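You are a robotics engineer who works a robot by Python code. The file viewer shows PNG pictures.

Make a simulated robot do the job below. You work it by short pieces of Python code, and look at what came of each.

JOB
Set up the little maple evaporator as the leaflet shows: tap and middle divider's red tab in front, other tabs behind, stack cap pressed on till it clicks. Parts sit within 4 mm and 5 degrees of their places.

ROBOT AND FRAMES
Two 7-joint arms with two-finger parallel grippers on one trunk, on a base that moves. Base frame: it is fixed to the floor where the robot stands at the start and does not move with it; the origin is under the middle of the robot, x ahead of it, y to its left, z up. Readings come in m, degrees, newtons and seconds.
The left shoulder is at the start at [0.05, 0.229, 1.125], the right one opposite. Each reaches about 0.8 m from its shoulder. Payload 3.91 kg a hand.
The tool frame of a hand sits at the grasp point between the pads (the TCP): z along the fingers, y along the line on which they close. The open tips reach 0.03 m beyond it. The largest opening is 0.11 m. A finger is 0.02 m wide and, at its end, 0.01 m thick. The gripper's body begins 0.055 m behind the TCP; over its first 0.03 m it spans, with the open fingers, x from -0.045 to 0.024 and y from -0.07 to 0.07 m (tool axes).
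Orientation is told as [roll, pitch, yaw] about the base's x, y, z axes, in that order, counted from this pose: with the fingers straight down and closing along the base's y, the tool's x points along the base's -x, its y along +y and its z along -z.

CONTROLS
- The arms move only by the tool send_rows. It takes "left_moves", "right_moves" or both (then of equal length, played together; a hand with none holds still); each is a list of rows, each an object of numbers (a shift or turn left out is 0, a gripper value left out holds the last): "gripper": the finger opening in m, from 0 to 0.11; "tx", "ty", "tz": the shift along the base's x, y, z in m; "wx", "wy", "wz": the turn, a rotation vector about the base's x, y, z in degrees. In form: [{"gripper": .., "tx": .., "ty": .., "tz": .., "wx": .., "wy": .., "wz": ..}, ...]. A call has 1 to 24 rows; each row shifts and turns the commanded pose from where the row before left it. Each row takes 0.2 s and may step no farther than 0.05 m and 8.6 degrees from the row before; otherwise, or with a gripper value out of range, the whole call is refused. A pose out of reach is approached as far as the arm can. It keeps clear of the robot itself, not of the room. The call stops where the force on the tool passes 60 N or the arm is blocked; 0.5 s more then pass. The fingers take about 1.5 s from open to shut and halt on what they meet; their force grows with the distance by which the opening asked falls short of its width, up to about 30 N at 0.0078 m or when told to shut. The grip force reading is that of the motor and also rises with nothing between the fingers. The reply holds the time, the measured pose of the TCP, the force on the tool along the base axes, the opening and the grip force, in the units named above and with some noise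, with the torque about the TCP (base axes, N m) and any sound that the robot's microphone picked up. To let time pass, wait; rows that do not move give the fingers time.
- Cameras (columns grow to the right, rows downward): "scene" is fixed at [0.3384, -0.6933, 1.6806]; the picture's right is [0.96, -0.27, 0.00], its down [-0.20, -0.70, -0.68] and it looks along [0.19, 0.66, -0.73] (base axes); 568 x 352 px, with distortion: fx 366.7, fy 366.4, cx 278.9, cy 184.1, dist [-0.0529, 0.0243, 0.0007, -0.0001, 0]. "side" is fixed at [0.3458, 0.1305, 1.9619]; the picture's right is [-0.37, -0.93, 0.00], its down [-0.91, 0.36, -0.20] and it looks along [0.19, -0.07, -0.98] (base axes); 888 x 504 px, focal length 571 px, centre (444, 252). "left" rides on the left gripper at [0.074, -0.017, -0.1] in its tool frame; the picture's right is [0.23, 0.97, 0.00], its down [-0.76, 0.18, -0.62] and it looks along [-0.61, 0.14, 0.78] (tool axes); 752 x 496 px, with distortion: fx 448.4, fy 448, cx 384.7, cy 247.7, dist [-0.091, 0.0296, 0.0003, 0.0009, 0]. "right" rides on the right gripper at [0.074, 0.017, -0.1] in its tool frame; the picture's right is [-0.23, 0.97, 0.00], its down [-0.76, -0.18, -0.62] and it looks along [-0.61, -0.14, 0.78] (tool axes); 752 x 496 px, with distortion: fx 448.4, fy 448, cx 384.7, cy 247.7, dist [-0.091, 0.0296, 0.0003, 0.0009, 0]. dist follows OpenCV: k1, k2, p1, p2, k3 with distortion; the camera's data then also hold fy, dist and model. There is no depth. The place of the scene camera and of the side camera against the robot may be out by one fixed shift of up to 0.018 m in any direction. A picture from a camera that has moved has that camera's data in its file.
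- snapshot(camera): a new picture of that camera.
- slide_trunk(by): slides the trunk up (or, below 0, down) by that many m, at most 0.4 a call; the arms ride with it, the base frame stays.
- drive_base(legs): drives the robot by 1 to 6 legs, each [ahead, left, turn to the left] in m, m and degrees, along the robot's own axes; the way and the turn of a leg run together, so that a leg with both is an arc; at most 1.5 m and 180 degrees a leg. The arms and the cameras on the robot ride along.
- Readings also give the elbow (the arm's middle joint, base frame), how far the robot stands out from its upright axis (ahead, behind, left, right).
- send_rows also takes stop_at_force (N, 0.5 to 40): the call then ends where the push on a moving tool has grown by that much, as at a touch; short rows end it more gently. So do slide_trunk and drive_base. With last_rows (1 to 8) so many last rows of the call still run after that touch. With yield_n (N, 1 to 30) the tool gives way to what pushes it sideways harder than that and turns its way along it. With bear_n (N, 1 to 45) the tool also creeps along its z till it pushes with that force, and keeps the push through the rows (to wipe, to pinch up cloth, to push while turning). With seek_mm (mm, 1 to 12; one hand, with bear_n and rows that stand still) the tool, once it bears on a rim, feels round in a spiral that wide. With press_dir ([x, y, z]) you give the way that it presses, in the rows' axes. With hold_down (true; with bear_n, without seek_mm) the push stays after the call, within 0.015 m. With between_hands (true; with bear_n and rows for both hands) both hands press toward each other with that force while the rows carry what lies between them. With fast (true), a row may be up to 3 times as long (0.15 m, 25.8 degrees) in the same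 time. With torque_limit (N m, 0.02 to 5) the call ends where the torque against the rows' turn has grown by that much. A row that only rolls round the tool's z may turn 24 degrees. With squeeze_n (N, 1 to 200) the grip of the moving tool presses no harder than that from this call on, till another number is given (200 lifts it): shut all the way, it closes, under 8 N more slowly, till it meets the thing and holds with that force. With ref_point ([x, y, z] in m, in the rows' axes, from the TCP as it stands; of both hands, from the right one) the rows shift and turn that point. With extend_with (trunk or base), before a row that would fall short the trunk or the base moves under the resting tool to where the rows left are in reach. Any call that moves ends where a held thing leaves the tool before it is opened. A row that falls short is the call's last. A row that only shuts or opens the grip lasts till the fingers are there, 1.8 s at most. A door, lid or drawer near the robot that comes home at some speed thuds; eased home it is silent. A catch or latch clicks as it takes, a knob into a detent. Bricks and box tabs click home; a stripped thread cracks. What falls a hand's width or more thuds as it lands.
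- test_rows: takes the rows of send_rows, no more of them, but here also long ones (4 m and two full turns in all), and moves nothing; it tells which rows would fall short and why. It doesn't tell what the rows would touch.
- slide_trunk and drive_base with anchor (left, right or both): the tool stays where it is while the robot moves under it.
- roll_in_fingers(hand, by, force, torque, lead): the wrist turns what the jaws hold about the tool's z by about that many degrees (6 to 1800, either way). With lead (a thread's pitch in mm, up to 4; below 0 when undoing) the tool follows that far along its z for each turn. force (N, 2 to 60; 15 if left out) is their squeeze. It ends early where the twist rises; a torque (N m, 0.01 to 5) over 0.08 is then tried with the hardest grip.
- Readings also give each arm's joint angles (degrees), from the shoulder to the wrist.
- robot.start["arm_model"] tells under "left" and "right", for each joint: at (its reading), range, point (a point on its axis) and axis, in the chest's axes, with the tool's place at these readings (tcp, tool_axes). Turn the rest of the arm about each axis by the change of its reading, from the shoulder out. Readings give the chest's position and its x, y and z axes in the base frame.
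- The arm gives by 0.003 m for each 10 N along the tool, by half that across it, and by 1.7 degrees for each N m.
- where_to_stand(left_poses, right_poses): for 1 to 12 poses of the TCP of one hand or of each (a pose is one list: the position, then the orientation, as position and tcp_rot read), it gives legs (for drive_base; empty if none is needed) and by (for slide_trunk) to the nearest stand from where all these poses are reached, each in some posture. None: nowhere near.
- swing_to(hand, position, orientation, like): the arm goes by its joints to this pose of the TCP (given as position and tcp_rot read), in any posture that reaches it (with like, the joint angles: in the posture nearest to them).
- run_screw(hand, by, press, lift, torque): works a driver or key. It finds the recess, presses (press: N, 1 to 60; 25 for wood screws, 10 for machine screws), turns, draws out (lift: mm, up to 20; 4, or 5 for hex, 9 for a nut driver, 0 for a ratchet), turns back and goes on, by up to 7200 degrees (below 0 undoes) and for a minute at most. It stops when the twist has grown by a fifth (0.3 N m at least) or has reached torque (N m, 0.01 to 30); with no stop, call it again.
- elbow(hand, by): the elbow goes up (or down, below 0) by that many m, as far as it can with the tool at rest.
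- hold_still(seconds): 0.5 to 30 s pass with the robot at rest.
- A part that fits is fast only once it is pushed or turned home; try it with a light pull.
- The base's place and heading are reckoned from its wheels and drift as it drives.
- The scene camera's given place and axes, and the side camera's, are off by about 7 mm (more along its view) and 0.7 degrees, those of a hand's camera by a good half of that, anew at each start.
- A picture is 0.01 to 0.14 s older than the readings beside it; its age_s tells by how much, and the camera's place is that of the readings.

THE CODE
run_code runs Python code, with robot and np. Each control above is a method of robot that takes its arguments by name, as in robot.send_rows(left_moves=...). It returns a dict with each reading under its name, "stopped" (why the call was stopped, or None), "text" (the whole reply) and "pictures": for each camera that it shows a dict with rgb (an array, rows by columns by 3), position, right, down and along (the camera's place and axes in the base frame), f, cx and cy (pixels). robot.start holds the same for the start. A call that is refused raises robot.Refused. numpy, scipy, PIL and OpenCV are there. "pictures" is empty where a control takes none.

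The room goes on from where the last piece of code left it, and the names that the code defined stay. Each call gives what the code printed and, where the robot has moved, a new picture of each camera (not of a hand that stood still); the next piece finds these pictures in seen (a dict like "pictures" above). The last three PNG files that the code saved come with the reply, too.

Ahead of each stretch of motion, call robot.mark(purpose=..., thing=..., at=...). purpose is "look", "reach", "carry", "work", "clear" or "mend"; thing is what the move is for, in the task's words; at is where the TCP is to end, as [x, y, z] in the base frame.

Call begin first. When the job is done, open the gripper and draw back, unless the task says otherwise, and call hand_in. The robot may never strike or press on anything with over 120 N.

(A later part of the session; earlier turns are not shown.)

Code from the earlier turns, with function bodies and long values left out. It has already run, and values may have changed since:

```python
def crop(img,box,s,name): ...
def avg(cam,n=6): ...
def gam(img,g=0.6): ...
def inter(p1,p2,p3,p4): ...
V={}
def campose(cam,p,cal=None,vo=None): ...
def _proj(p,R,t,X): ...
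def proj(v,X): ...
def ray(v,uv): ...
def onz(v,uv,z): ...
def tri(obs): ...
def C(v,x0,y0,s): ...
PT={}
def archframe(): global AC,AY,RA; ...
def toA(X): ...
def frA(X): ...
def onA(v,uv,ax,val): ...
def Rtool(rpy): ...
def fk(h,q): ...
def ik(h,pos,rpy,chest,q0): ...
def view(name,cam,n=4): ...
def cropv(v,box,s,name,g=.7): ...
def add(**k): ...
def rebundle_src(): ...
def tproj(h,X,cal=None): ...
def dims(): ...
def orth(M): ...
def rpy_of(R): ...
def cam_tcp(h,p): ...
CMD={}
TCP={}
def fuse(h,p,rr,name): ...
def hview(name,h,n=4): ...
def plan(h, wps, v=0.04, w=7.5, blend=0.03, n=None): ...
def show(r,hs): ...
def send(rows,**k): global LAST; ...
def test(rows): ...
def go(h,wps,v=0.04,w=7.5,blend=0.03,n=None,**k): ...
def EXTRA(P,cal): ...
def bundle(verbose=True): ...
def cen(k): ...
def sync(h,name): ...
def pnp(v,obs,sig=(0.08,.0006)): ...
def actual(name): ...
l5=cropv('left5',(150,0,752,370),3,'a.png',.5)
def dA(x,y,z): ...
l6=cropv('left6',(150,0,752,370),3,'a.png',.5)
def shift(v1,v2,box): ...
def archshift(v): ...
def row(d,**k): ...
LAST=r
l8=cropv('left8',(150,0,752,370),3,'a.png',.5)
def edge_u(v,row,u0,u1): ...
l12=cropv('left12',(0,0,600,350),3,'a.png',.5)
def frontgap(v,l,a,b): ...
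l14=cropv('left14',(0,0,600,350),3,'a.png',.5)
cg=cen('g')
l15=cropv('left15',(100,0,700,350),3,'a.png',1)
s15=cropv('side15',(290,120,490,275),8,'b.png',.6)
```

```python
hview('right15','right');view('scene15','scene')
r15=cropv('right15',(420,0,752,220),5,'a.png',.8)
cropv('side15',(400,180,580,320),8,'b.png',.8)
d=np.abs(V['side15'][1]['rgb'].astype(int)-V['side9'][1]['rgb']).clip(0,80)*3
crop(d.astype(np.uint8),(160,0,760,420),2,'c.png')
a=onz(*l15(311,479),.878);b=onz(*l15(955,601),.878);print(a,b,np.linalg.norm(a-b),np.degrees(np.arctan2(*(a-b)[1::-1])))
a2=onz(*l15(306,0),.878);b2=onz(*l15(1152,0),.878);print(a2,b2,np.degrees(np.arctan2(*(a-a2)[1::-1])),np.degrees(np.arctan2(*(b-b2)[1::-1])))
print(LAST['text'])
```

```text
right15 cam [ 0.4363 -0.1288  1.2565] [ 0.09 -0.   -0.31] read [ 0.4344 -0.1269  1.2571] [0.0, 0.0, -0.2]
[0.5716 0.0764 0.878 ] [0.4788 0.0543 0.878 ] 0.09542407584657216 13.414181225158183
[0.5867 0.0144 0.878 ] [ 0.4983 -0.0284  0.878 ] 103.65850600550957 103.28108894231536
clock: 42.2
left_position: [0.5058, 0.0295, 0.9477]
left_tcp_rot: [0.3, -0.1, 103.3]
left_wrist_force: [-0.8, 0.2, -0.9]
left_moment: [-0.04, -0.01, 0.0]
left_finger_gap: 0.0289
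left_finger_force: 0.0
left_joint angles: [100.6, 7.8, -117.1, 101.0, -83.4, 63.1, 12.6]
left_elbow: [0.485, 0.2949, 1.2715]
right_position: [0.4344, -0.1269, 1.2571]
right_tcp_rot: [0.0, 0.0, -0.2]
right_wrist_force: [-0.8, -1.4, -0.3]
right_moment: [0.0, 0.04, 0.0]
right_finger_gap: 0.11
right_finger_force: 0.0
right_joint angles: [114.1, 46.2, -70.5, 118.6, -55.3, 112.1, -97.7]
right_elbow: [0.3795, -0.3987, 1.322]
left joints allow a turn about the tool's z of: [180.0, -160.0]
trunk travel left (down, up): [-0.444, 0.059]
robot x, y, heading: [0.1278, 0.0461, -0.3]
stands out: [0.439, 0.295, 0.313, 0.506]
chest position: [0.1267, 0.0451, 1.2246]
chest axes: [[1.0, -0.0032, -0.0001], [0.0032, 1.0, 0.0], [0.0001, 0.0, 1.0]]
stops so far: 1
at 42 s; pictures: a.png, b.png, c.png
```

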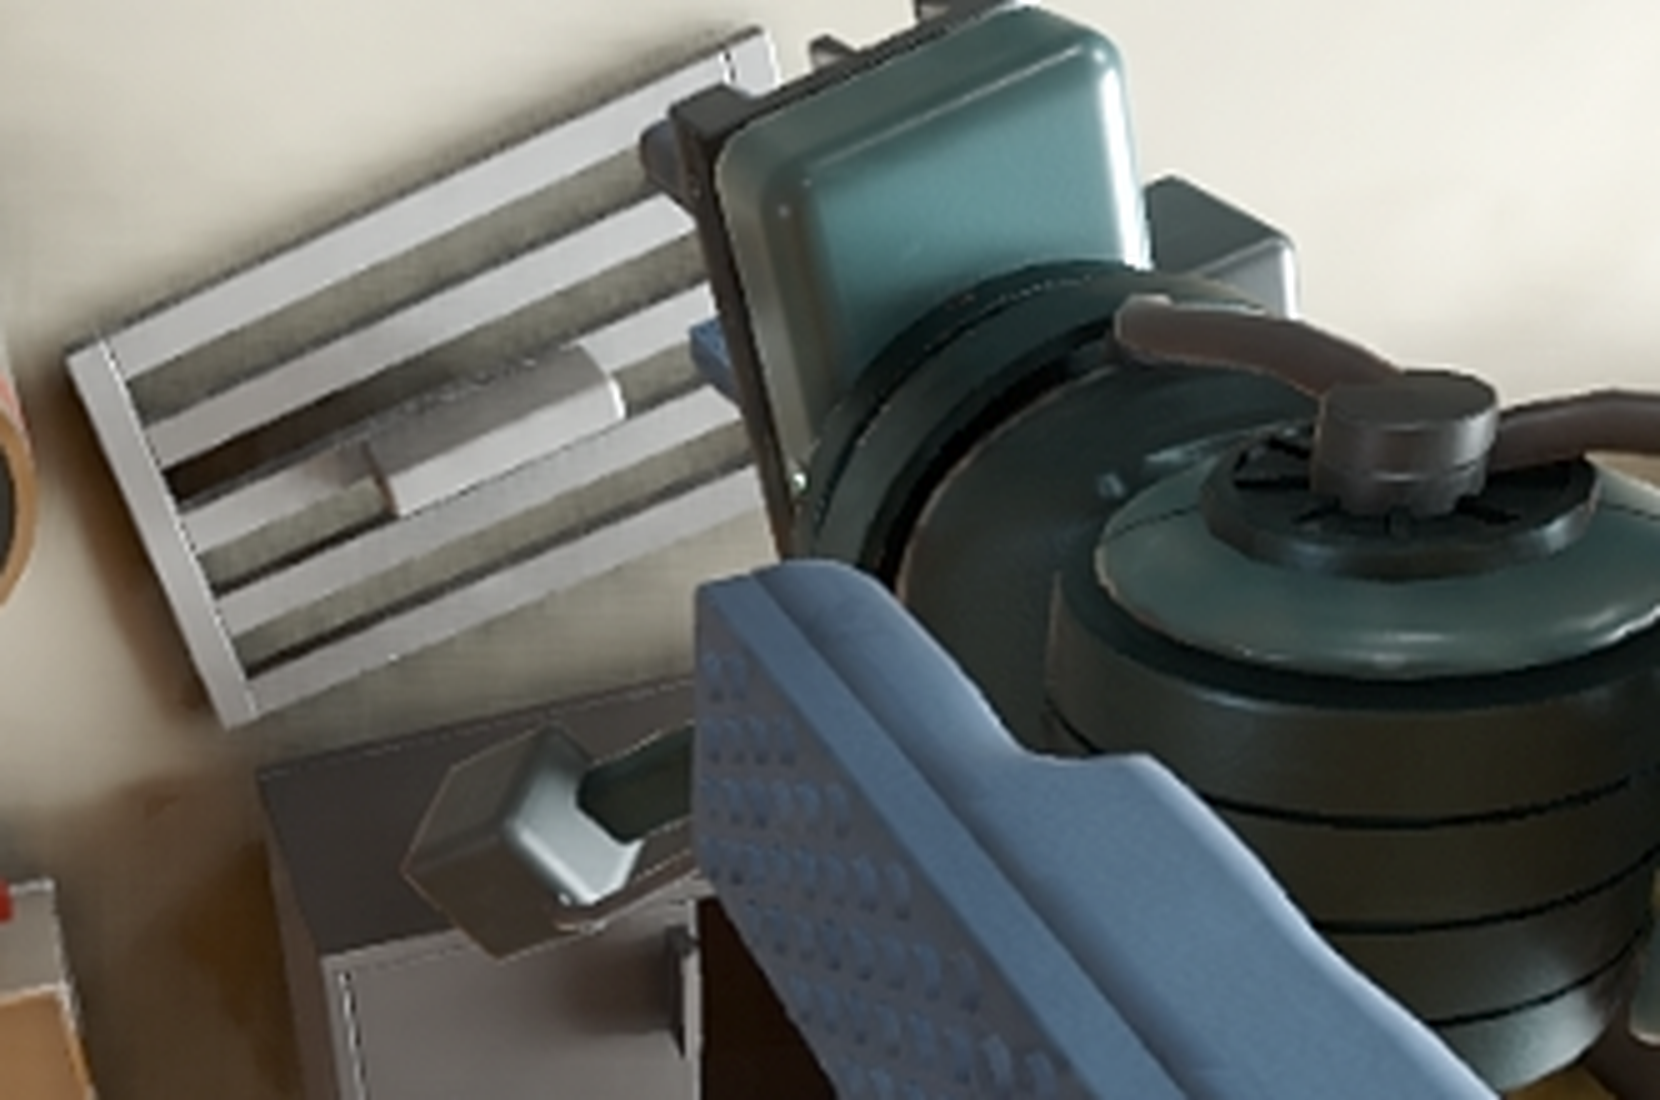

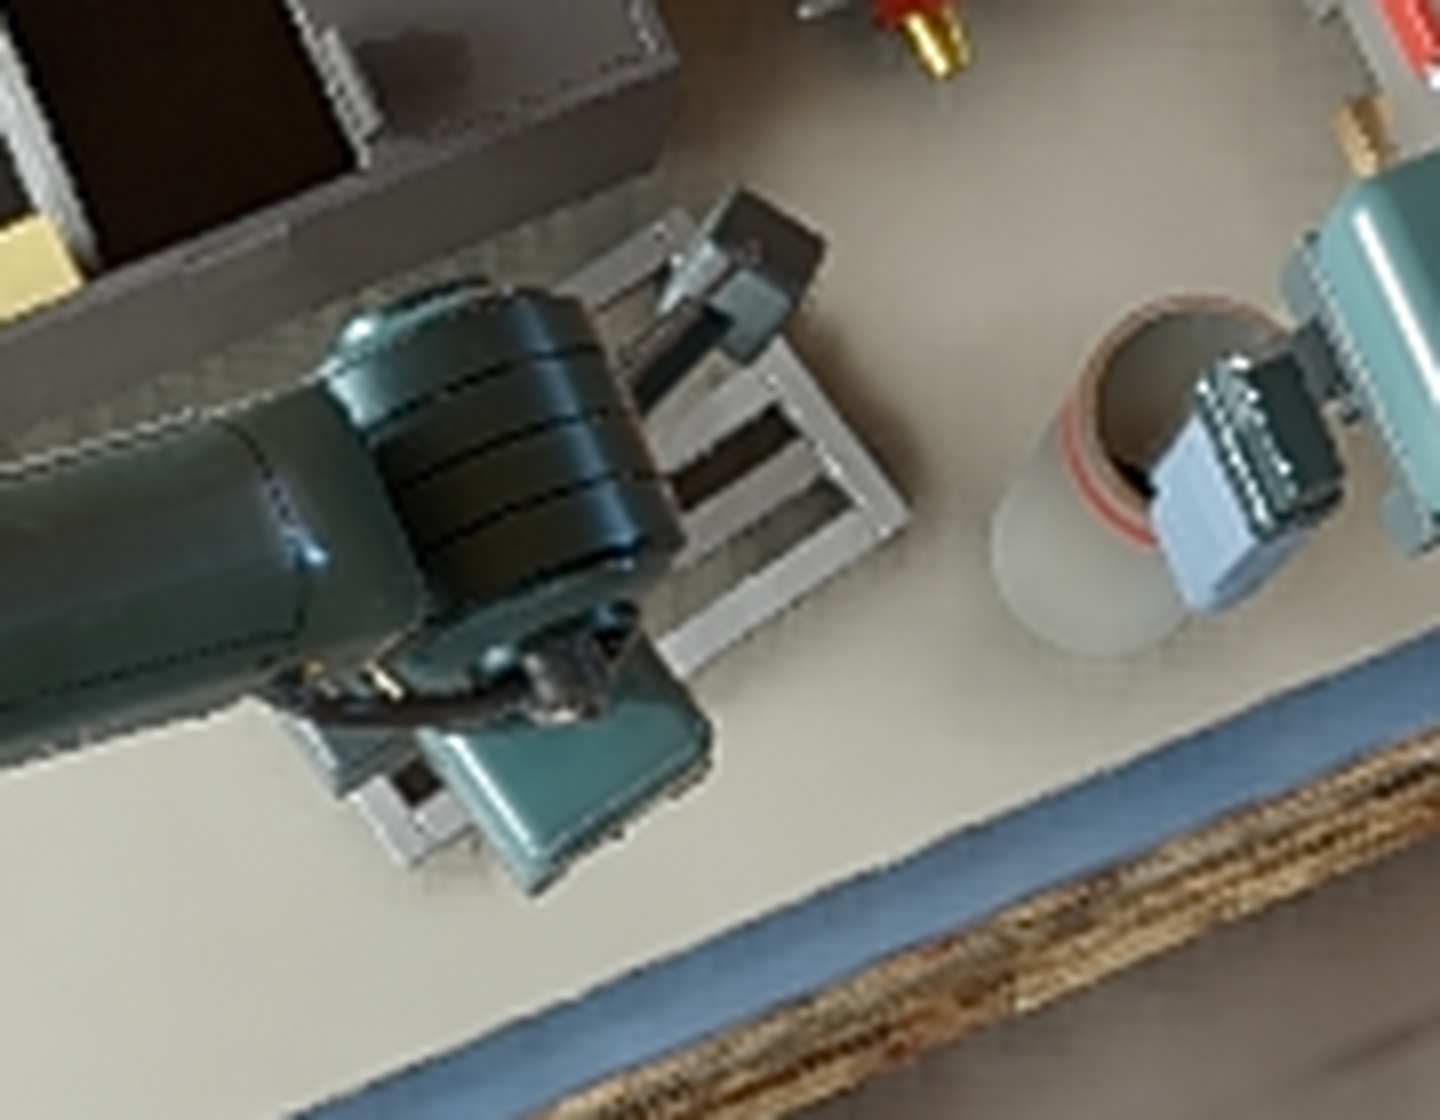

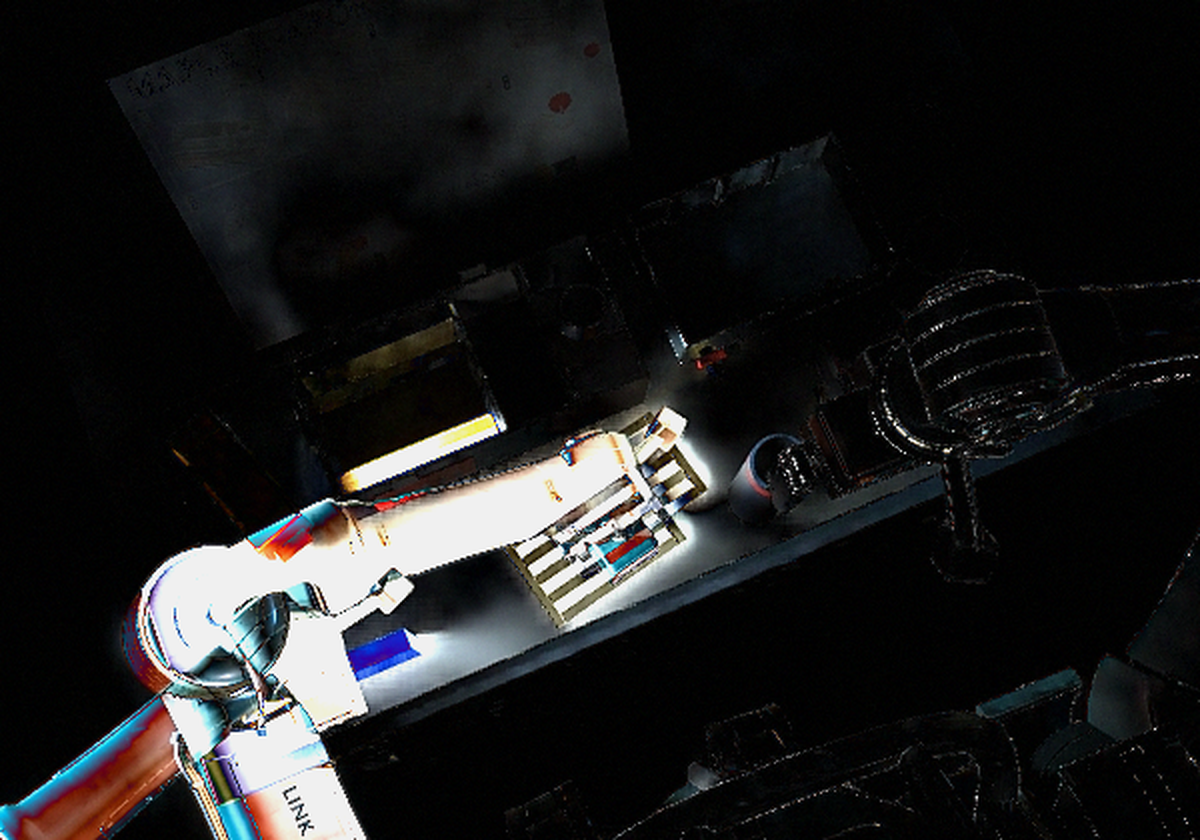

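```python
s15b=C('side15',400,180,8)
add(GFL=[l15(955,601),r15(766,32),s15b(405,868)],GFR=[r15(66,359),s15b(912,516)],GBR=[r15(226,729),s15b(682,205)])
bundle(['G','a']);archframe()
PT['GBL']=onz(*l15(311,479),PT['GFL'][2]);cg=cen('G');print(cg,PT['GBL'])
for a,b in [('GFL','GFR'),('GBL','GBR'),('GFL','GBL'),('GFR','GBR')]:
    d=PT[b]-PT[a];print(a,b,round(np.linalg.norm(d),4),round(np.degrees(np.arctan2(d[1],d[0])),2))
p,R=actual('left15');print('body corner in tool',R.T@(onz(*s15b(535,900),p[2]+.06)-p))
sync('left','left15')
robot.mark(purpose='reach',thing='grate',at=[cg[0],cg[1],0.921])
r=go('left',[([cg[0],cg[1],0.948],[0,0,103.35],0.028),([cg[0],cg[1],0.921],None,0.024)],v=0.018,blend=0.008)
hview('left16','left');l16=cropv('left16',(100,0,700,350),3,'a.png',1)
```

```text
side [ 0.2  -0.33 -0.16] [16.   3.2  7.6]
scene [-0.5  -0.02 -0.01] [  1.1   8.4 -21.6]
left [0.01 0.02 0.14] [-2.8  1.  -1. ]
right [ 0.02  0.46 -0.34] [-2.   0.7  2.6]
  left0 [-0.01  0.01 -0.04] [-1.5 -1.3  0.4]
  left1 [ 0.01 -0.02  0.06] [0.1 0.4 0.2]
  left11 [-0.01  0.   -0.02] [ 0.1  0.1 -0.8]
  left14 [-0.04  0.   -0.05] [ 0.3 -0.3 -0.6]
  left15 [-0.02 -0.01  0.  ] [ 0.1 -0.3 -0.2]
  left2 [-0.01  0.01 -0.08] [-0.1  0.3 -0.2]
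  left3 [-0.    0.01  0.05] [-0.5 -0.3 -0. ]
  left5 [ 0.03 -0.01  0.01] [-0.   0.1  0.2]
  left8 [-0.01  0.    0.05] [-0.1 -0.2  0.2]
  left9 [-0.   -0.01 -0.02] [ 0.5 -0.6  0.4]
  right0 [-0.02 -0.02 -0.06] [-0.8 -1.2  0. ]
  right1 [-0.03 -0.02  0.02] [0.1 0.1 0.1]
  right15 [0.12 0.05 0.03] [-0.4  0.9  0.1]
aFL [0.6063 0.2322 0.9702] [1.5, 0.4, 0.6, 0.3, 0.3, 0.2, 0.6]
aBL [0.7552 0.2364 0.9702] [0.2, 0.9, 0.2, 0.6, 0.3]
aFR [ 0.6153 -0.0664  0.9701] [0.6, 0.2, 0.2, 0.2]
aBR [ 0.7629 -0.0619  0.9702] [0.3, 0.3, 0.2]
aFLb [0.6056 0.2318 0.8884] [0.3, 0.2, 0.1, 0.3]
aFRb [ 0.6147 -0.0662  0.8878] [0.3, 0.2, 0.3, 0.3, 0.3]
aiFL [0.6114 0.2271 0.9714] [0.3, 0.1, 0.6, 0.1, 0.1, 0.7]
GFL [0.4796 0.0528 0.8798] [0.1, 0.5, 0.3]
GFR [ 0.5146 -0.092   0.8786] [0.2, 0.2]
GBR [ 0.6063 -0.0696  0.8797] [0.0, 0.0]
arch [0.6849 0.0851 0.9702] 1.605737217551905
[ 0.5429 -0.0085  0.8795] [0.5713 0.0747 0.8798]
GFL GFR 0.149 -76.43
GBL GBR 0.1485 -76.37
GFL GBL 0.0943 13.45
GFR GBR 0.0945 13.76
body corner in tool [-0.0224  0.0559 -0.0598]
sync [0.5056 0.0292 0.9481] [  0.2   -0.08 103.32]
left t 44.2 [0.543, -0.0089, 0.9214] [-0.2, 0.0, 103.3] cmd [ 0.5429 -0.0085  0.921 ] [  0.     0.   103.35] 
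   F [-0.2, 0.0, 1.1] M [0.03, -0.01, 0.0] gap 0.0255 0.1 q [94.8, 0.4, -116.8, 85.5, -82.5, 63.8, 5.6]
    ["left joints allow a turn about the tool's z of: [170.0, -170.0]", 'stops so far: 1']
left16 cam [ 0.5431 -0.008   0.9212] [ -0.17   0.11 103.32] read [ 0.543  -0.0089  0.9214] [-0.2, 0.0, 103.3]
at 44 s; pictures: scene, left, side, a.png
```

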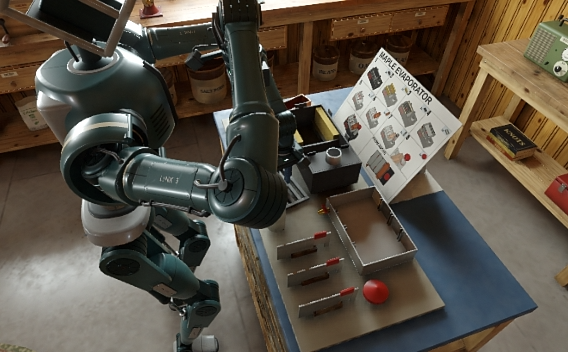

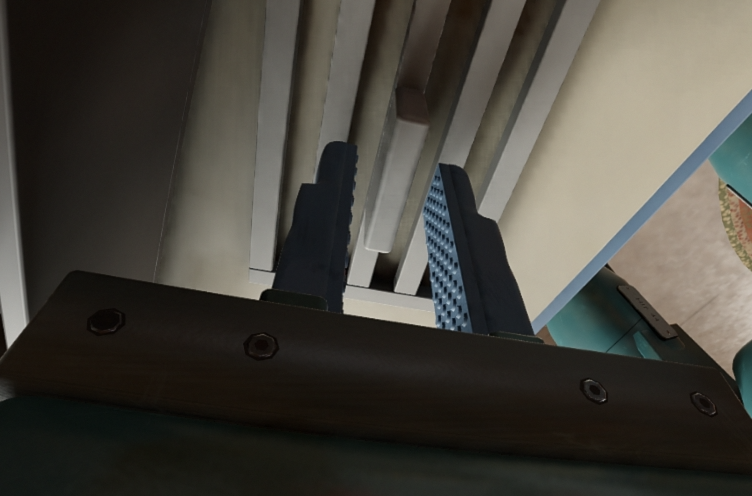

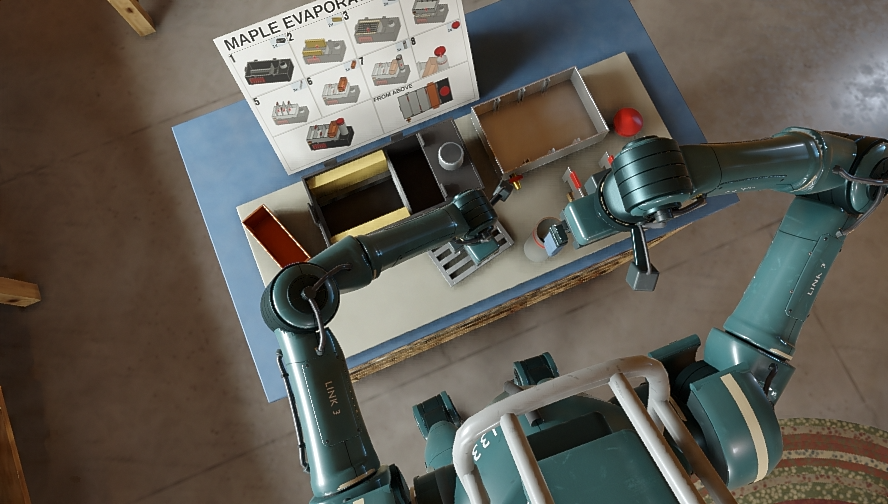

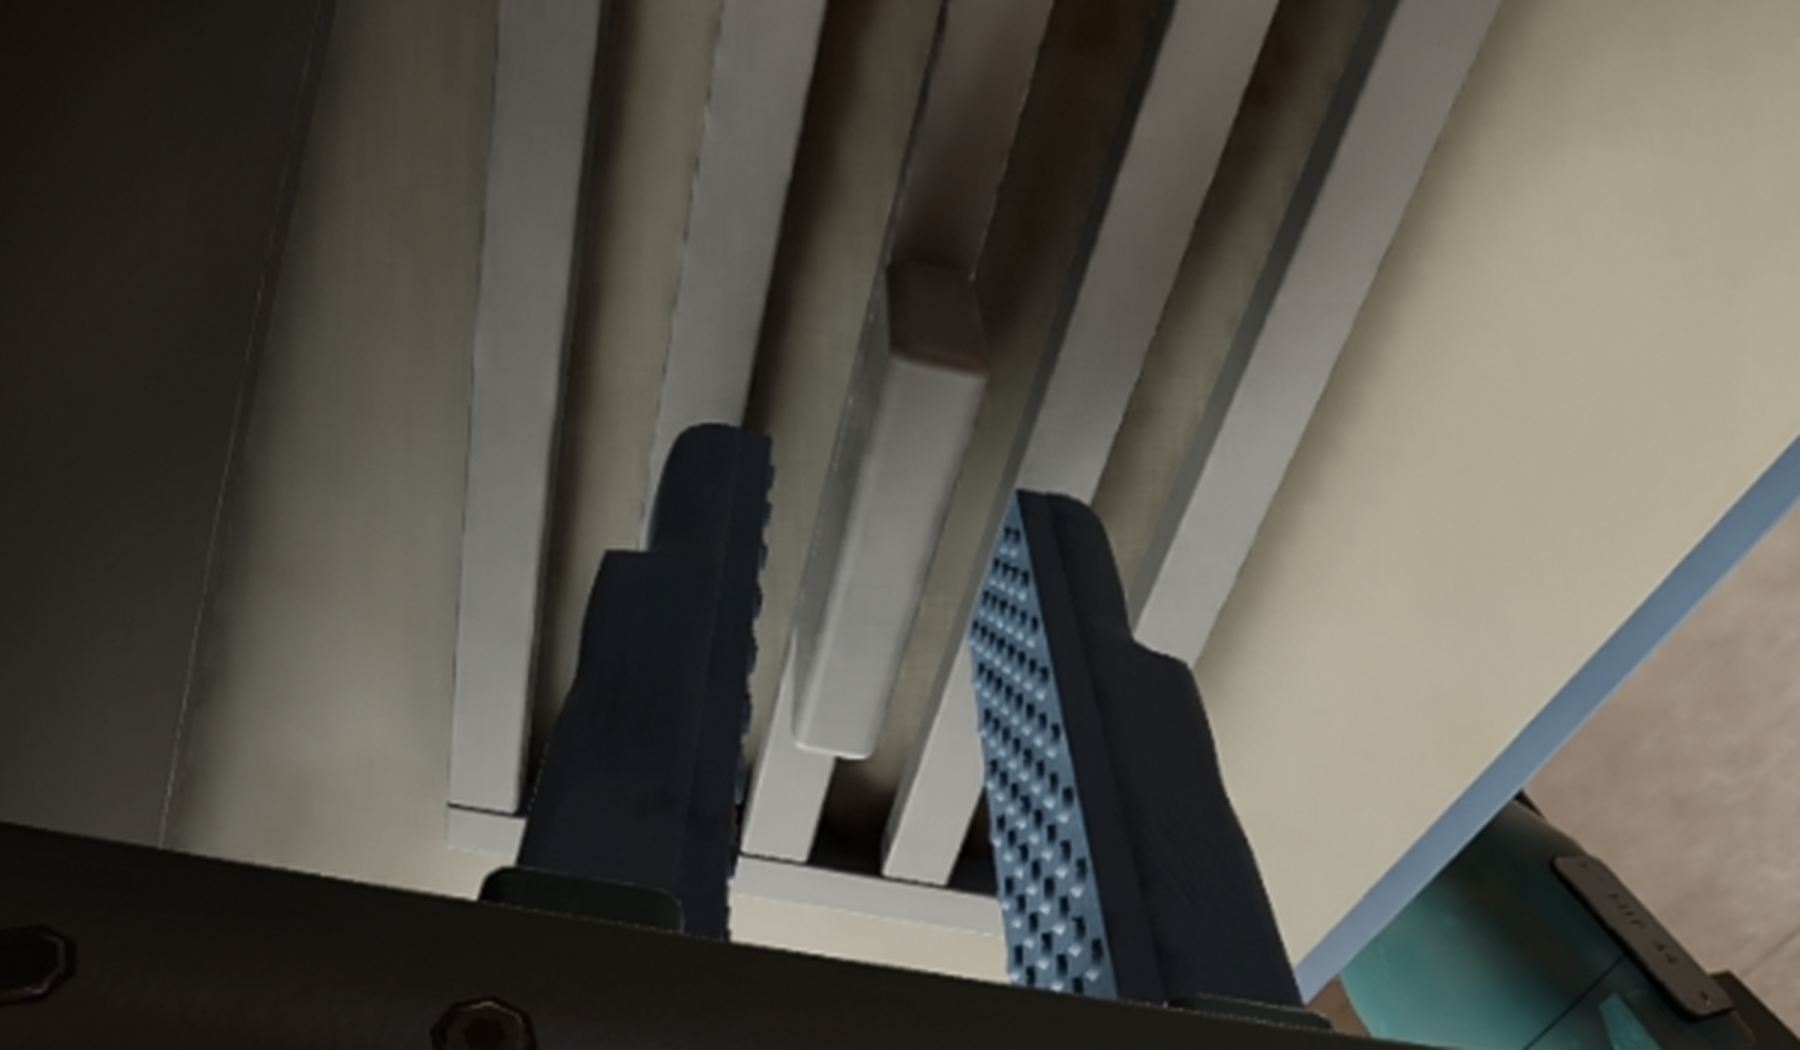

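```python
r=send({'left':[{'gripper':0.0}]})
hview('left17','left')
robot.mark(purpose='carry',thing='grate',at=frA([0,0.069,0.96]).tolist())
if 0.007<r['left_finger_gap']<0.012:
    c=CMD['left'][0]
    r=go('left',[(c+[-0.002,0.012,0.137],None,None),(frA([0,0.069,1.058]),[0,0,91.6],None),(frA([0,0.069,1.036]),None,None)],v=0.028,blend=0.022)
hview('left18','left');view('side18','side');view('scene18','scene')
l18=cropv('left18',(100,0,700,350),3,'a.png',.7)
s18=cropv('side18',(290,120,490,275),8,'b.png',.7)
n18=cropv('scene18',(260,70,380,180),9,'c.png',.6)
```

```text
left t 45.0 [0.5431, -0.0087, 0.9213] [-0.2, 0.0, 103.3] cmd [ 0.5429 -0.0085  0.921 ] [  0.     0.   103.35] 
   F [1.3, 0.2, 0.1] M [-0.01, -0.03, 0.02] gap 0.0096 30.3 q [94.8, 0.5, -116.8, 85.5, -82.5, 63.8, 5.7]
    ['left_mean force: [0.11, -0.27, 0.21]', 'right_mean force: [0.18, 0.2, -0.18]', "left joints allow a turn about the tool's z of: [170.0, -170.0]", 'stops so far: 1']
left17 cam [ 0.5432 -0.0078  0.9212] [ -0.2    0.11 103.33] read [ 0.5431 -0.0087  0.9213] [-0.2, 0.0, 103.3]
left t 48.7 [0.6844, 0.1517, 1.0358] [-0.2, -0.2, 91.8] cmd [0.683  0.1541 1.036 ] [ 0.   0.  91.6] 
   F [-0.3, -0.8, -5.3] M [0.03, -0.03, 0.02] gap 0.0096 30.4 q [101.9, 19.7, -109.9, 70.9, -74.2, 79.0, -40.3]
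    ["left joints allow a turn about the tool's z of: [130.0, -220.0]", 'stops so far: 1']
left18 cam [0.6852 0.153  1.0366] [-0.25 -0.07 91.75] read [0.6844 0.1517 1.0358] [-0.2, -0.2, 91.8]
at 49 s; pictures: scene, left, side, a.png, b.png, c.png
```

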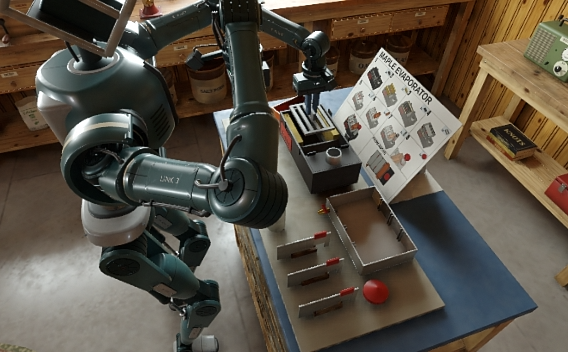

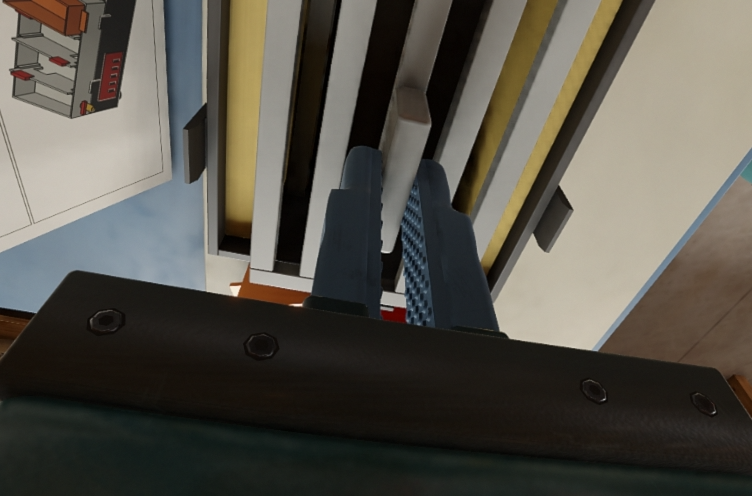

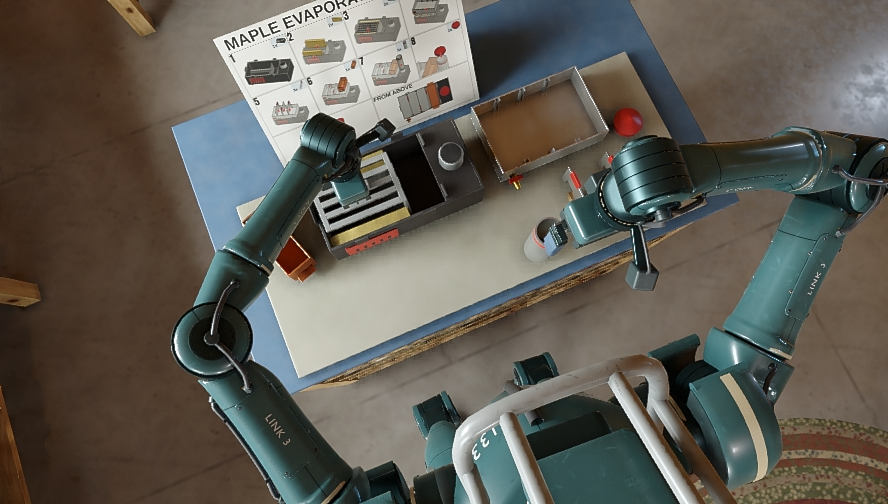

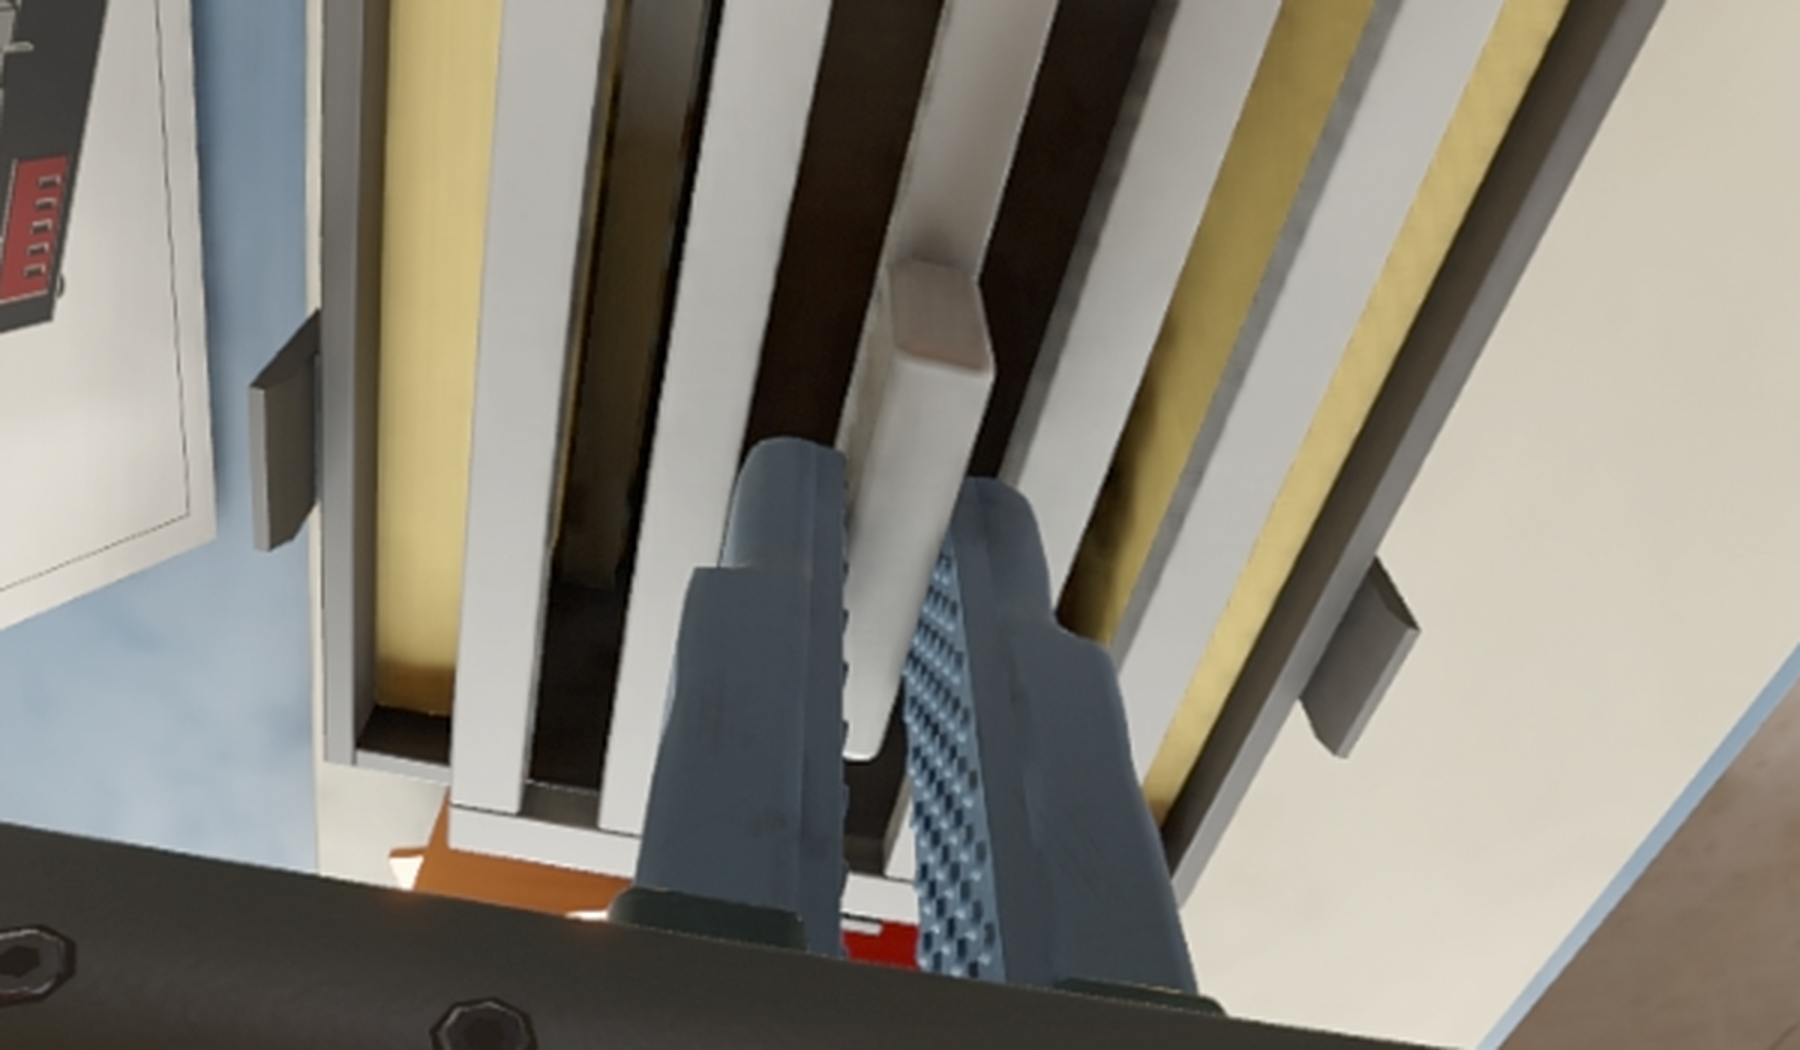

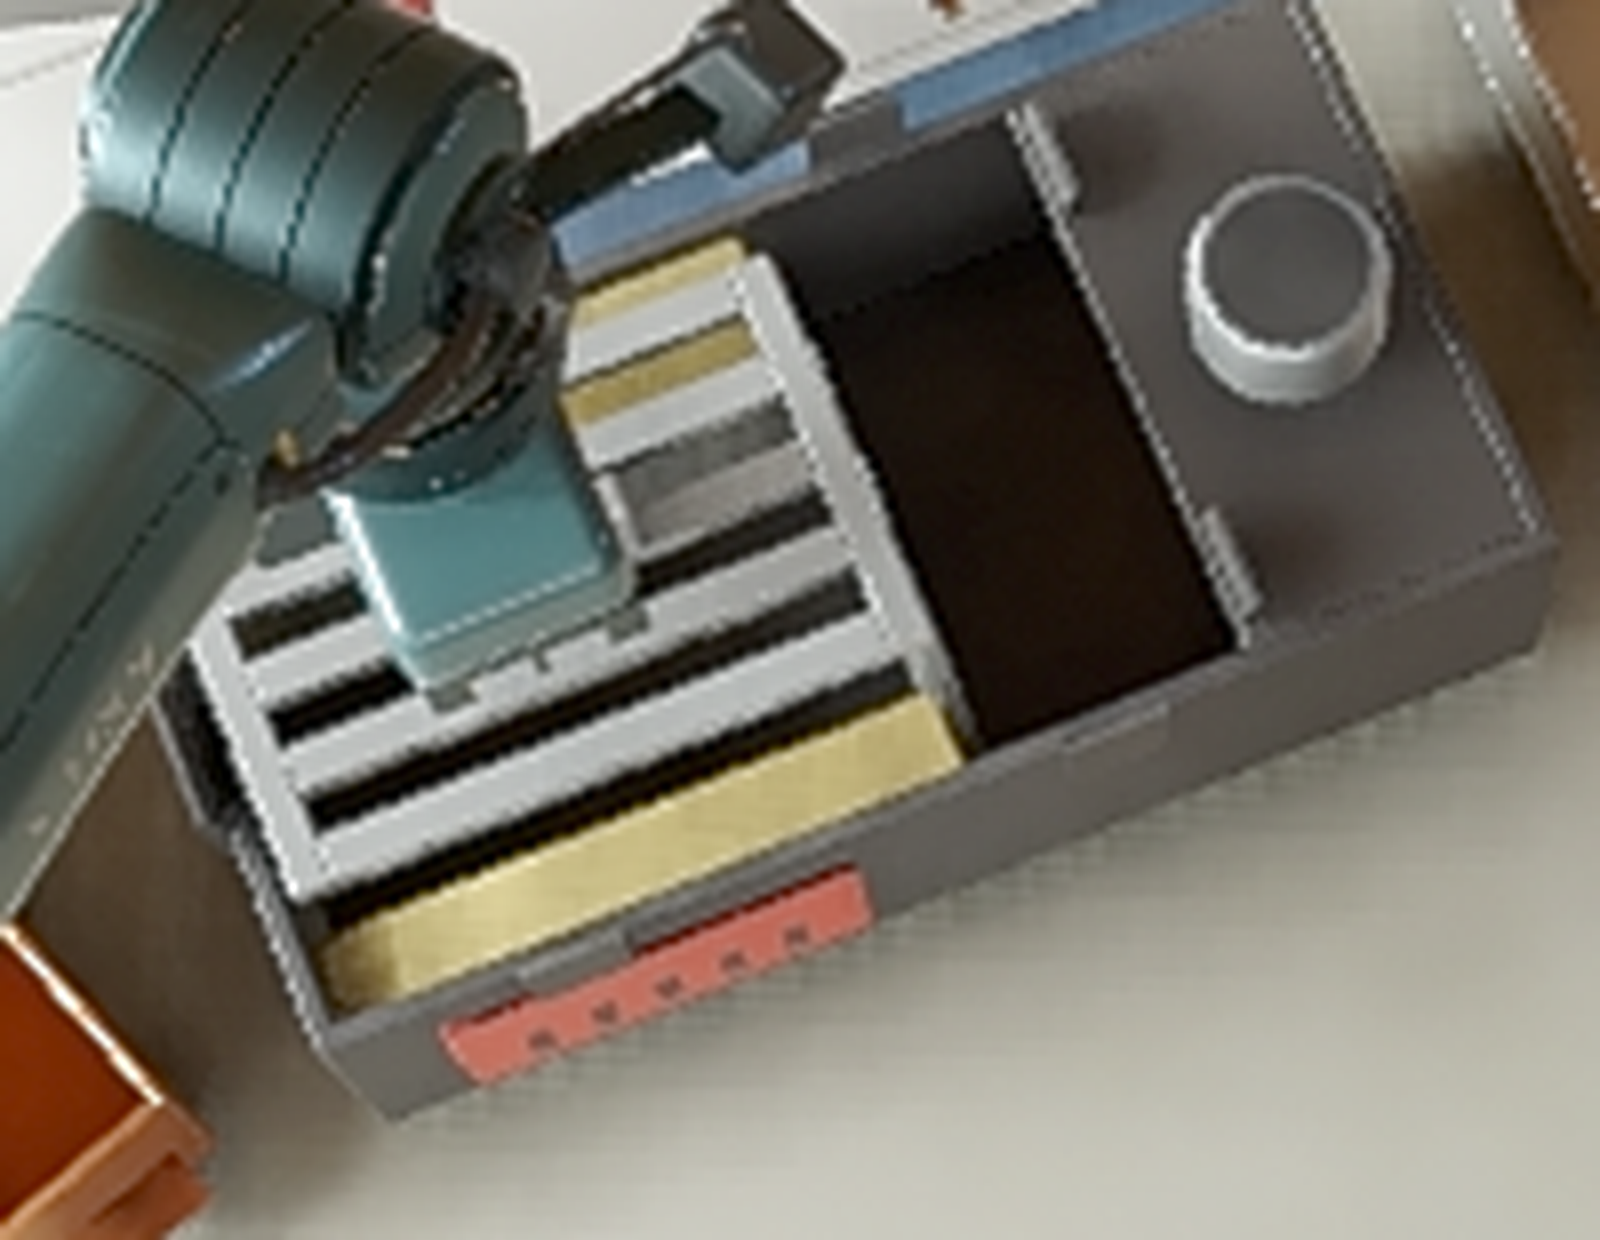

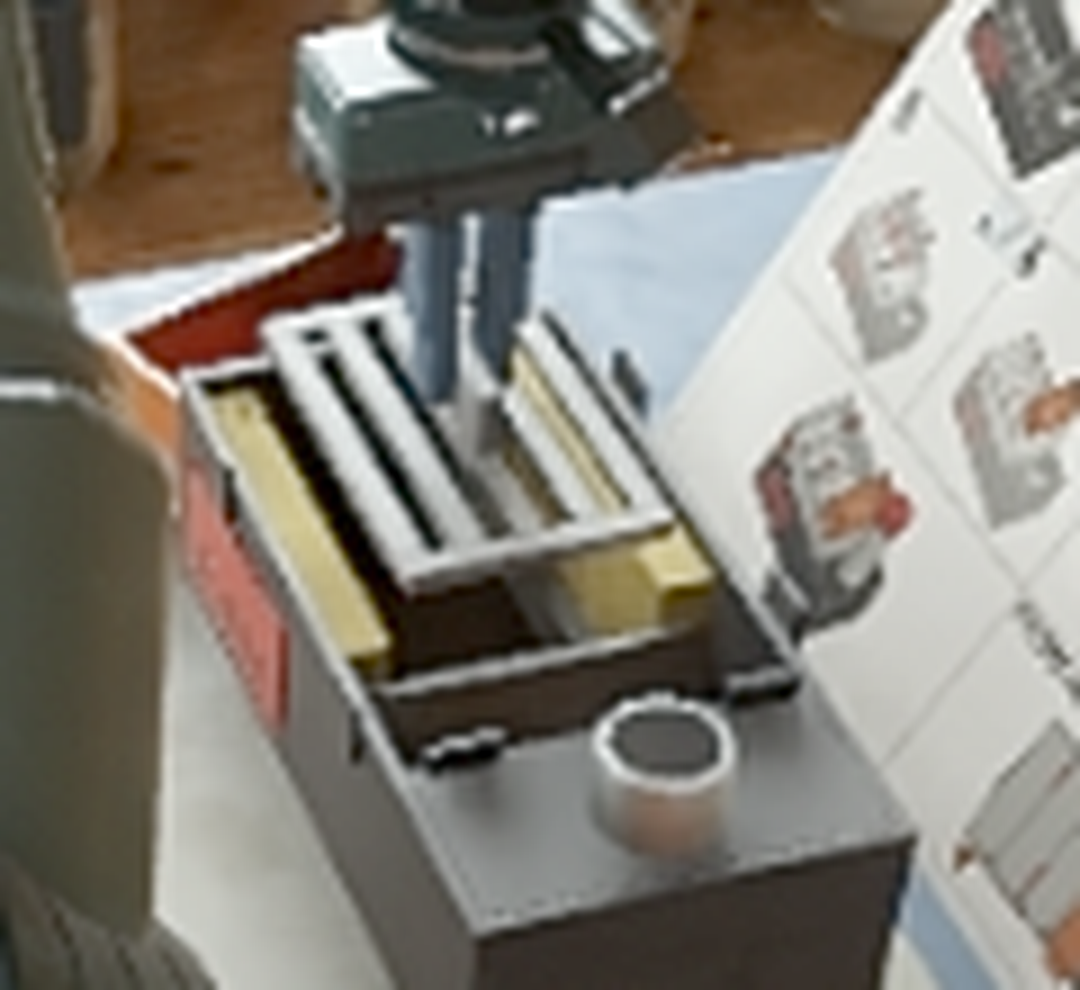

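```python
add(aBL=l18(325,762),tB1=[l18(249,386),l14(93,351),l5(555,396)],tB2=[l18(253,549),l14(135,513)],tF1=[l18(1421,629),l5(1468,598),l6(1705,903),l8(1579,739)],tF2=[l18(1348,758),l5(1397,707),l6(1593,1017),l14(1253,713)])
bundle(['t','a']);archframe()
p,R=actual('left18');print('tcp A',toA(p),rpy_of(R));zg=p[2]-(0.9213-0.8795)
print('hand: BL',onA(*l18(449,847),2,zg),'back edge',onA(*l18(502,0),2,zg),'front edge',onA(*l18(1505,0),2,zg),onA(*l18(1147,797),2,zg))
print('side: BR',onA(*s18(768,250),2,zg),'FR',onA(*s18(919,643),2,zg),'FL',onA(*s18(297,900),2,zg))
zk=.962
print('bricks',onA(*s15(770,308),2,zk),onA(*s15(160,556),2,zk),onA(*s15(931,689),2,zk),onA(*s15(316,942),2,zk))
print('hand bricks',onA(*l14(373,0),2,zk),onA(*l14(442,692),2,zk),onA(*l14(1190,0),2,zk),onA(*l14(1088,430),2,zk),onA(*l14(1358,0),2,zk),onA(*l14(1122,810),2,zk))
print('inner BL',onA(*l18(357,750),2,AC[2]))
for n in ['tB1','tB2','tF1','tF2']: print(n,toA(PT[n]))
```

```text
side [ 0.2  -0.33 -0.17] [16.1  3.3  7.5]
scene [-0.51 -0.02 -0.01] [  1.1   8.4 -21.7]
left [0.01 0.03 0.13] [-2.9  1.  -1. ]
right [ 0.01  0.46 -0.34] [-2.   0.7  2.6]
  left0 [-0.01  0.01 -0.04] [-1.5 -1.4  0.4]
  left1 [ 0.01 -0.01  0.05] [0.1 0.4 0.2]
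  left11 [-0.01 -0.   -0.02] [ 0.1  0.  -0.8]
  left14 [-0.04  0.02 -0.08] [ 0.4 -0.4 -0.5]
  left15 [-0.02 -0.01  0.  ] [ 0.1 -0.3 -0.2]
  left18 [ 0.03  0.01 -0.  ] [-0.2  1.1  0.1]
  left2 [-0.01  0.01 -0.08] [-0.1  0.3 -0.2]
  left3 [-0.    0.01  0.05] [-0.5 -0.3 -0. ]
  left5 [ 0.02 -0.02  0.01] [0.  0.2 0.3]
  left6 [-0.02 -0.    0.02] [-0.2 -0.5 -0.2]
  left8 [ 0.   -0.    0.06] [ 0.1 -0.4  0.1]
  left9 [-0.01 -0.01 -0.02] [ 0.5 -0.6  0.4]
  right0 [-0.02 -0.02 -0.06] [-0.8 -1.2  0. ]
  right1 [-0.03 -0.02  0.02] [0.1 0.1 0.1]
  right15 [0.12 0.05 0.03] [-0.4  0.9  0.1]
tabFL [0.4062 0.4436 0.8614] [0.4, 0.4, 0.5]
aFL [0.6063 0.2322 0.9702] [1.5, 0.4, 0.6, 0.3, 0.2, 0.1, 0.6]
aBL [0.7552 0.2364 0.9703] [0.2, 0.9, 0.2, 0.5, 0.6, 0.3]
aFR [ 0.6153 -0.0664  0.9701] [0.6, 0.2, 0.2, 0.2]
aBR [ 0.763  -0.0619  0.9702] [0.3, 0.3, 0.2]
aFLb [0.6056 0.2318 0.8883] [0.3, 0.3, 0.1, 0.3]
aFRb [ 0.6148 -0.0662  0.8878] [0.3, 0.2, 0.3, 0.3, 0.3]
aiFL [0.6115 0.2271 0.9714] [0.2, 0.1, 0.6, 0.1, 0.2, 0.8]
tB1 [0.7621 0.165  0.9829] [0.3, 0.4, 0.1]
tB2 [0.7622 0.1899 0.9817] [0.1, 0.1]
tF1 [0.6045 0.1596 0.9843] [0.1, 0.3, 0.1, 0.4]
tF2 [0.6025 0.1842 0.983 ] [0.1, 0.2, 0.3, 0.4]
arch [0.685  0.0851 0.9702] 1.6089472563172933
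tcp A [0.0015 0.0684 1.0364] [-0.2156 -0.1596 91.7698]
hand: BL [0.0487 0.1394 0.9946] back edge [0.0495 0.0247 0.9946] front edge [-0.0451  0.0018  0.9946] [-0.0472  0.1066  0.9946]
side: BR [ 0.0506 -0.0098  0.9946] FR [-0.047  -0.0063  0.9946] FL [-0.0478  0.1394  0.9946]
bricks [ 0.0508 -0.0067  0.962 ] [0.0499 0.143  0.962 ] [-0.048  -0.0063  0.962 ] [-0.0484  0.1422  0.962 ]
hand bricks [0.0487 0.0343 0.962 ] [0.0492 0.1422 0.962 ] [-0.049   0.0139  0.962 ] [-0.0483  0.0721  0.962 ] [-0.0687  0.0092  0.962 ] [-0.0684  0.1422  0.962 ]
inner BL [0.0692 0.1456 0.9702]
tB1 [0.0793 0.0777 0.9829]
tB2 [0.0802 0.1026 0.9817]
tF1 [-0.0784  0.0768  0.9843]
tF2 [-0.0797  0.1014  0.983 ]
at 49 s; pictures: none, as the robot has not moved
```

```python
c=CMD['left'][0].copy();d=dA(-0.0014,0.003,0)
r=go('left',[(c+d+[0,0,-0.008],[0.15,0.1,91.3],None),(c+d+[0,0,-0.082],None,None)],v=0.005,blend=0.002,stop_at_force=3.5)
hview('left19','left');view('side19','side')
l19=cropv('left19',(100,0,700,350),3,'a.png',.7)
s19=cropv('side19',(290,120,490,275),8,'b.png',.7)
print(toA(TCP['left19'][0]))
```

```text
left t 50.8 [0.6831, 0.1561, 1.0117] [-0.2, -0.2, 91.3] cmd [0.6831 0.1561 1.0117] [-0.2 -0.2 91.3] 
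   F [1.1, -0.4, -5.4] M [-0.01, -0.01, 0.06] gap 0.0096 30.0 q [99.6, 20.3, -110.7, 71.8, -76.0, 76.7, -40.2]
    ["left joints allow a turn about the tool's z of: [130.0, -220.0]", 'stops so far: 1', "stopped in row 8 (left hand): the force on the tool changed by as much as was asked; the commanded pose now lies on the row's line, as far along as the tool got"]
left19 cam [0.6821 0.1565 1.0125] [-0.24 -0.07 91.33] read [0.6831 0.1561 1.0117] [-0.2, -0.2, 91.3]
[-0.0004  0.0713  1.0121]
at 51 s; pictures: scene, left, side, a.png, b.png
```

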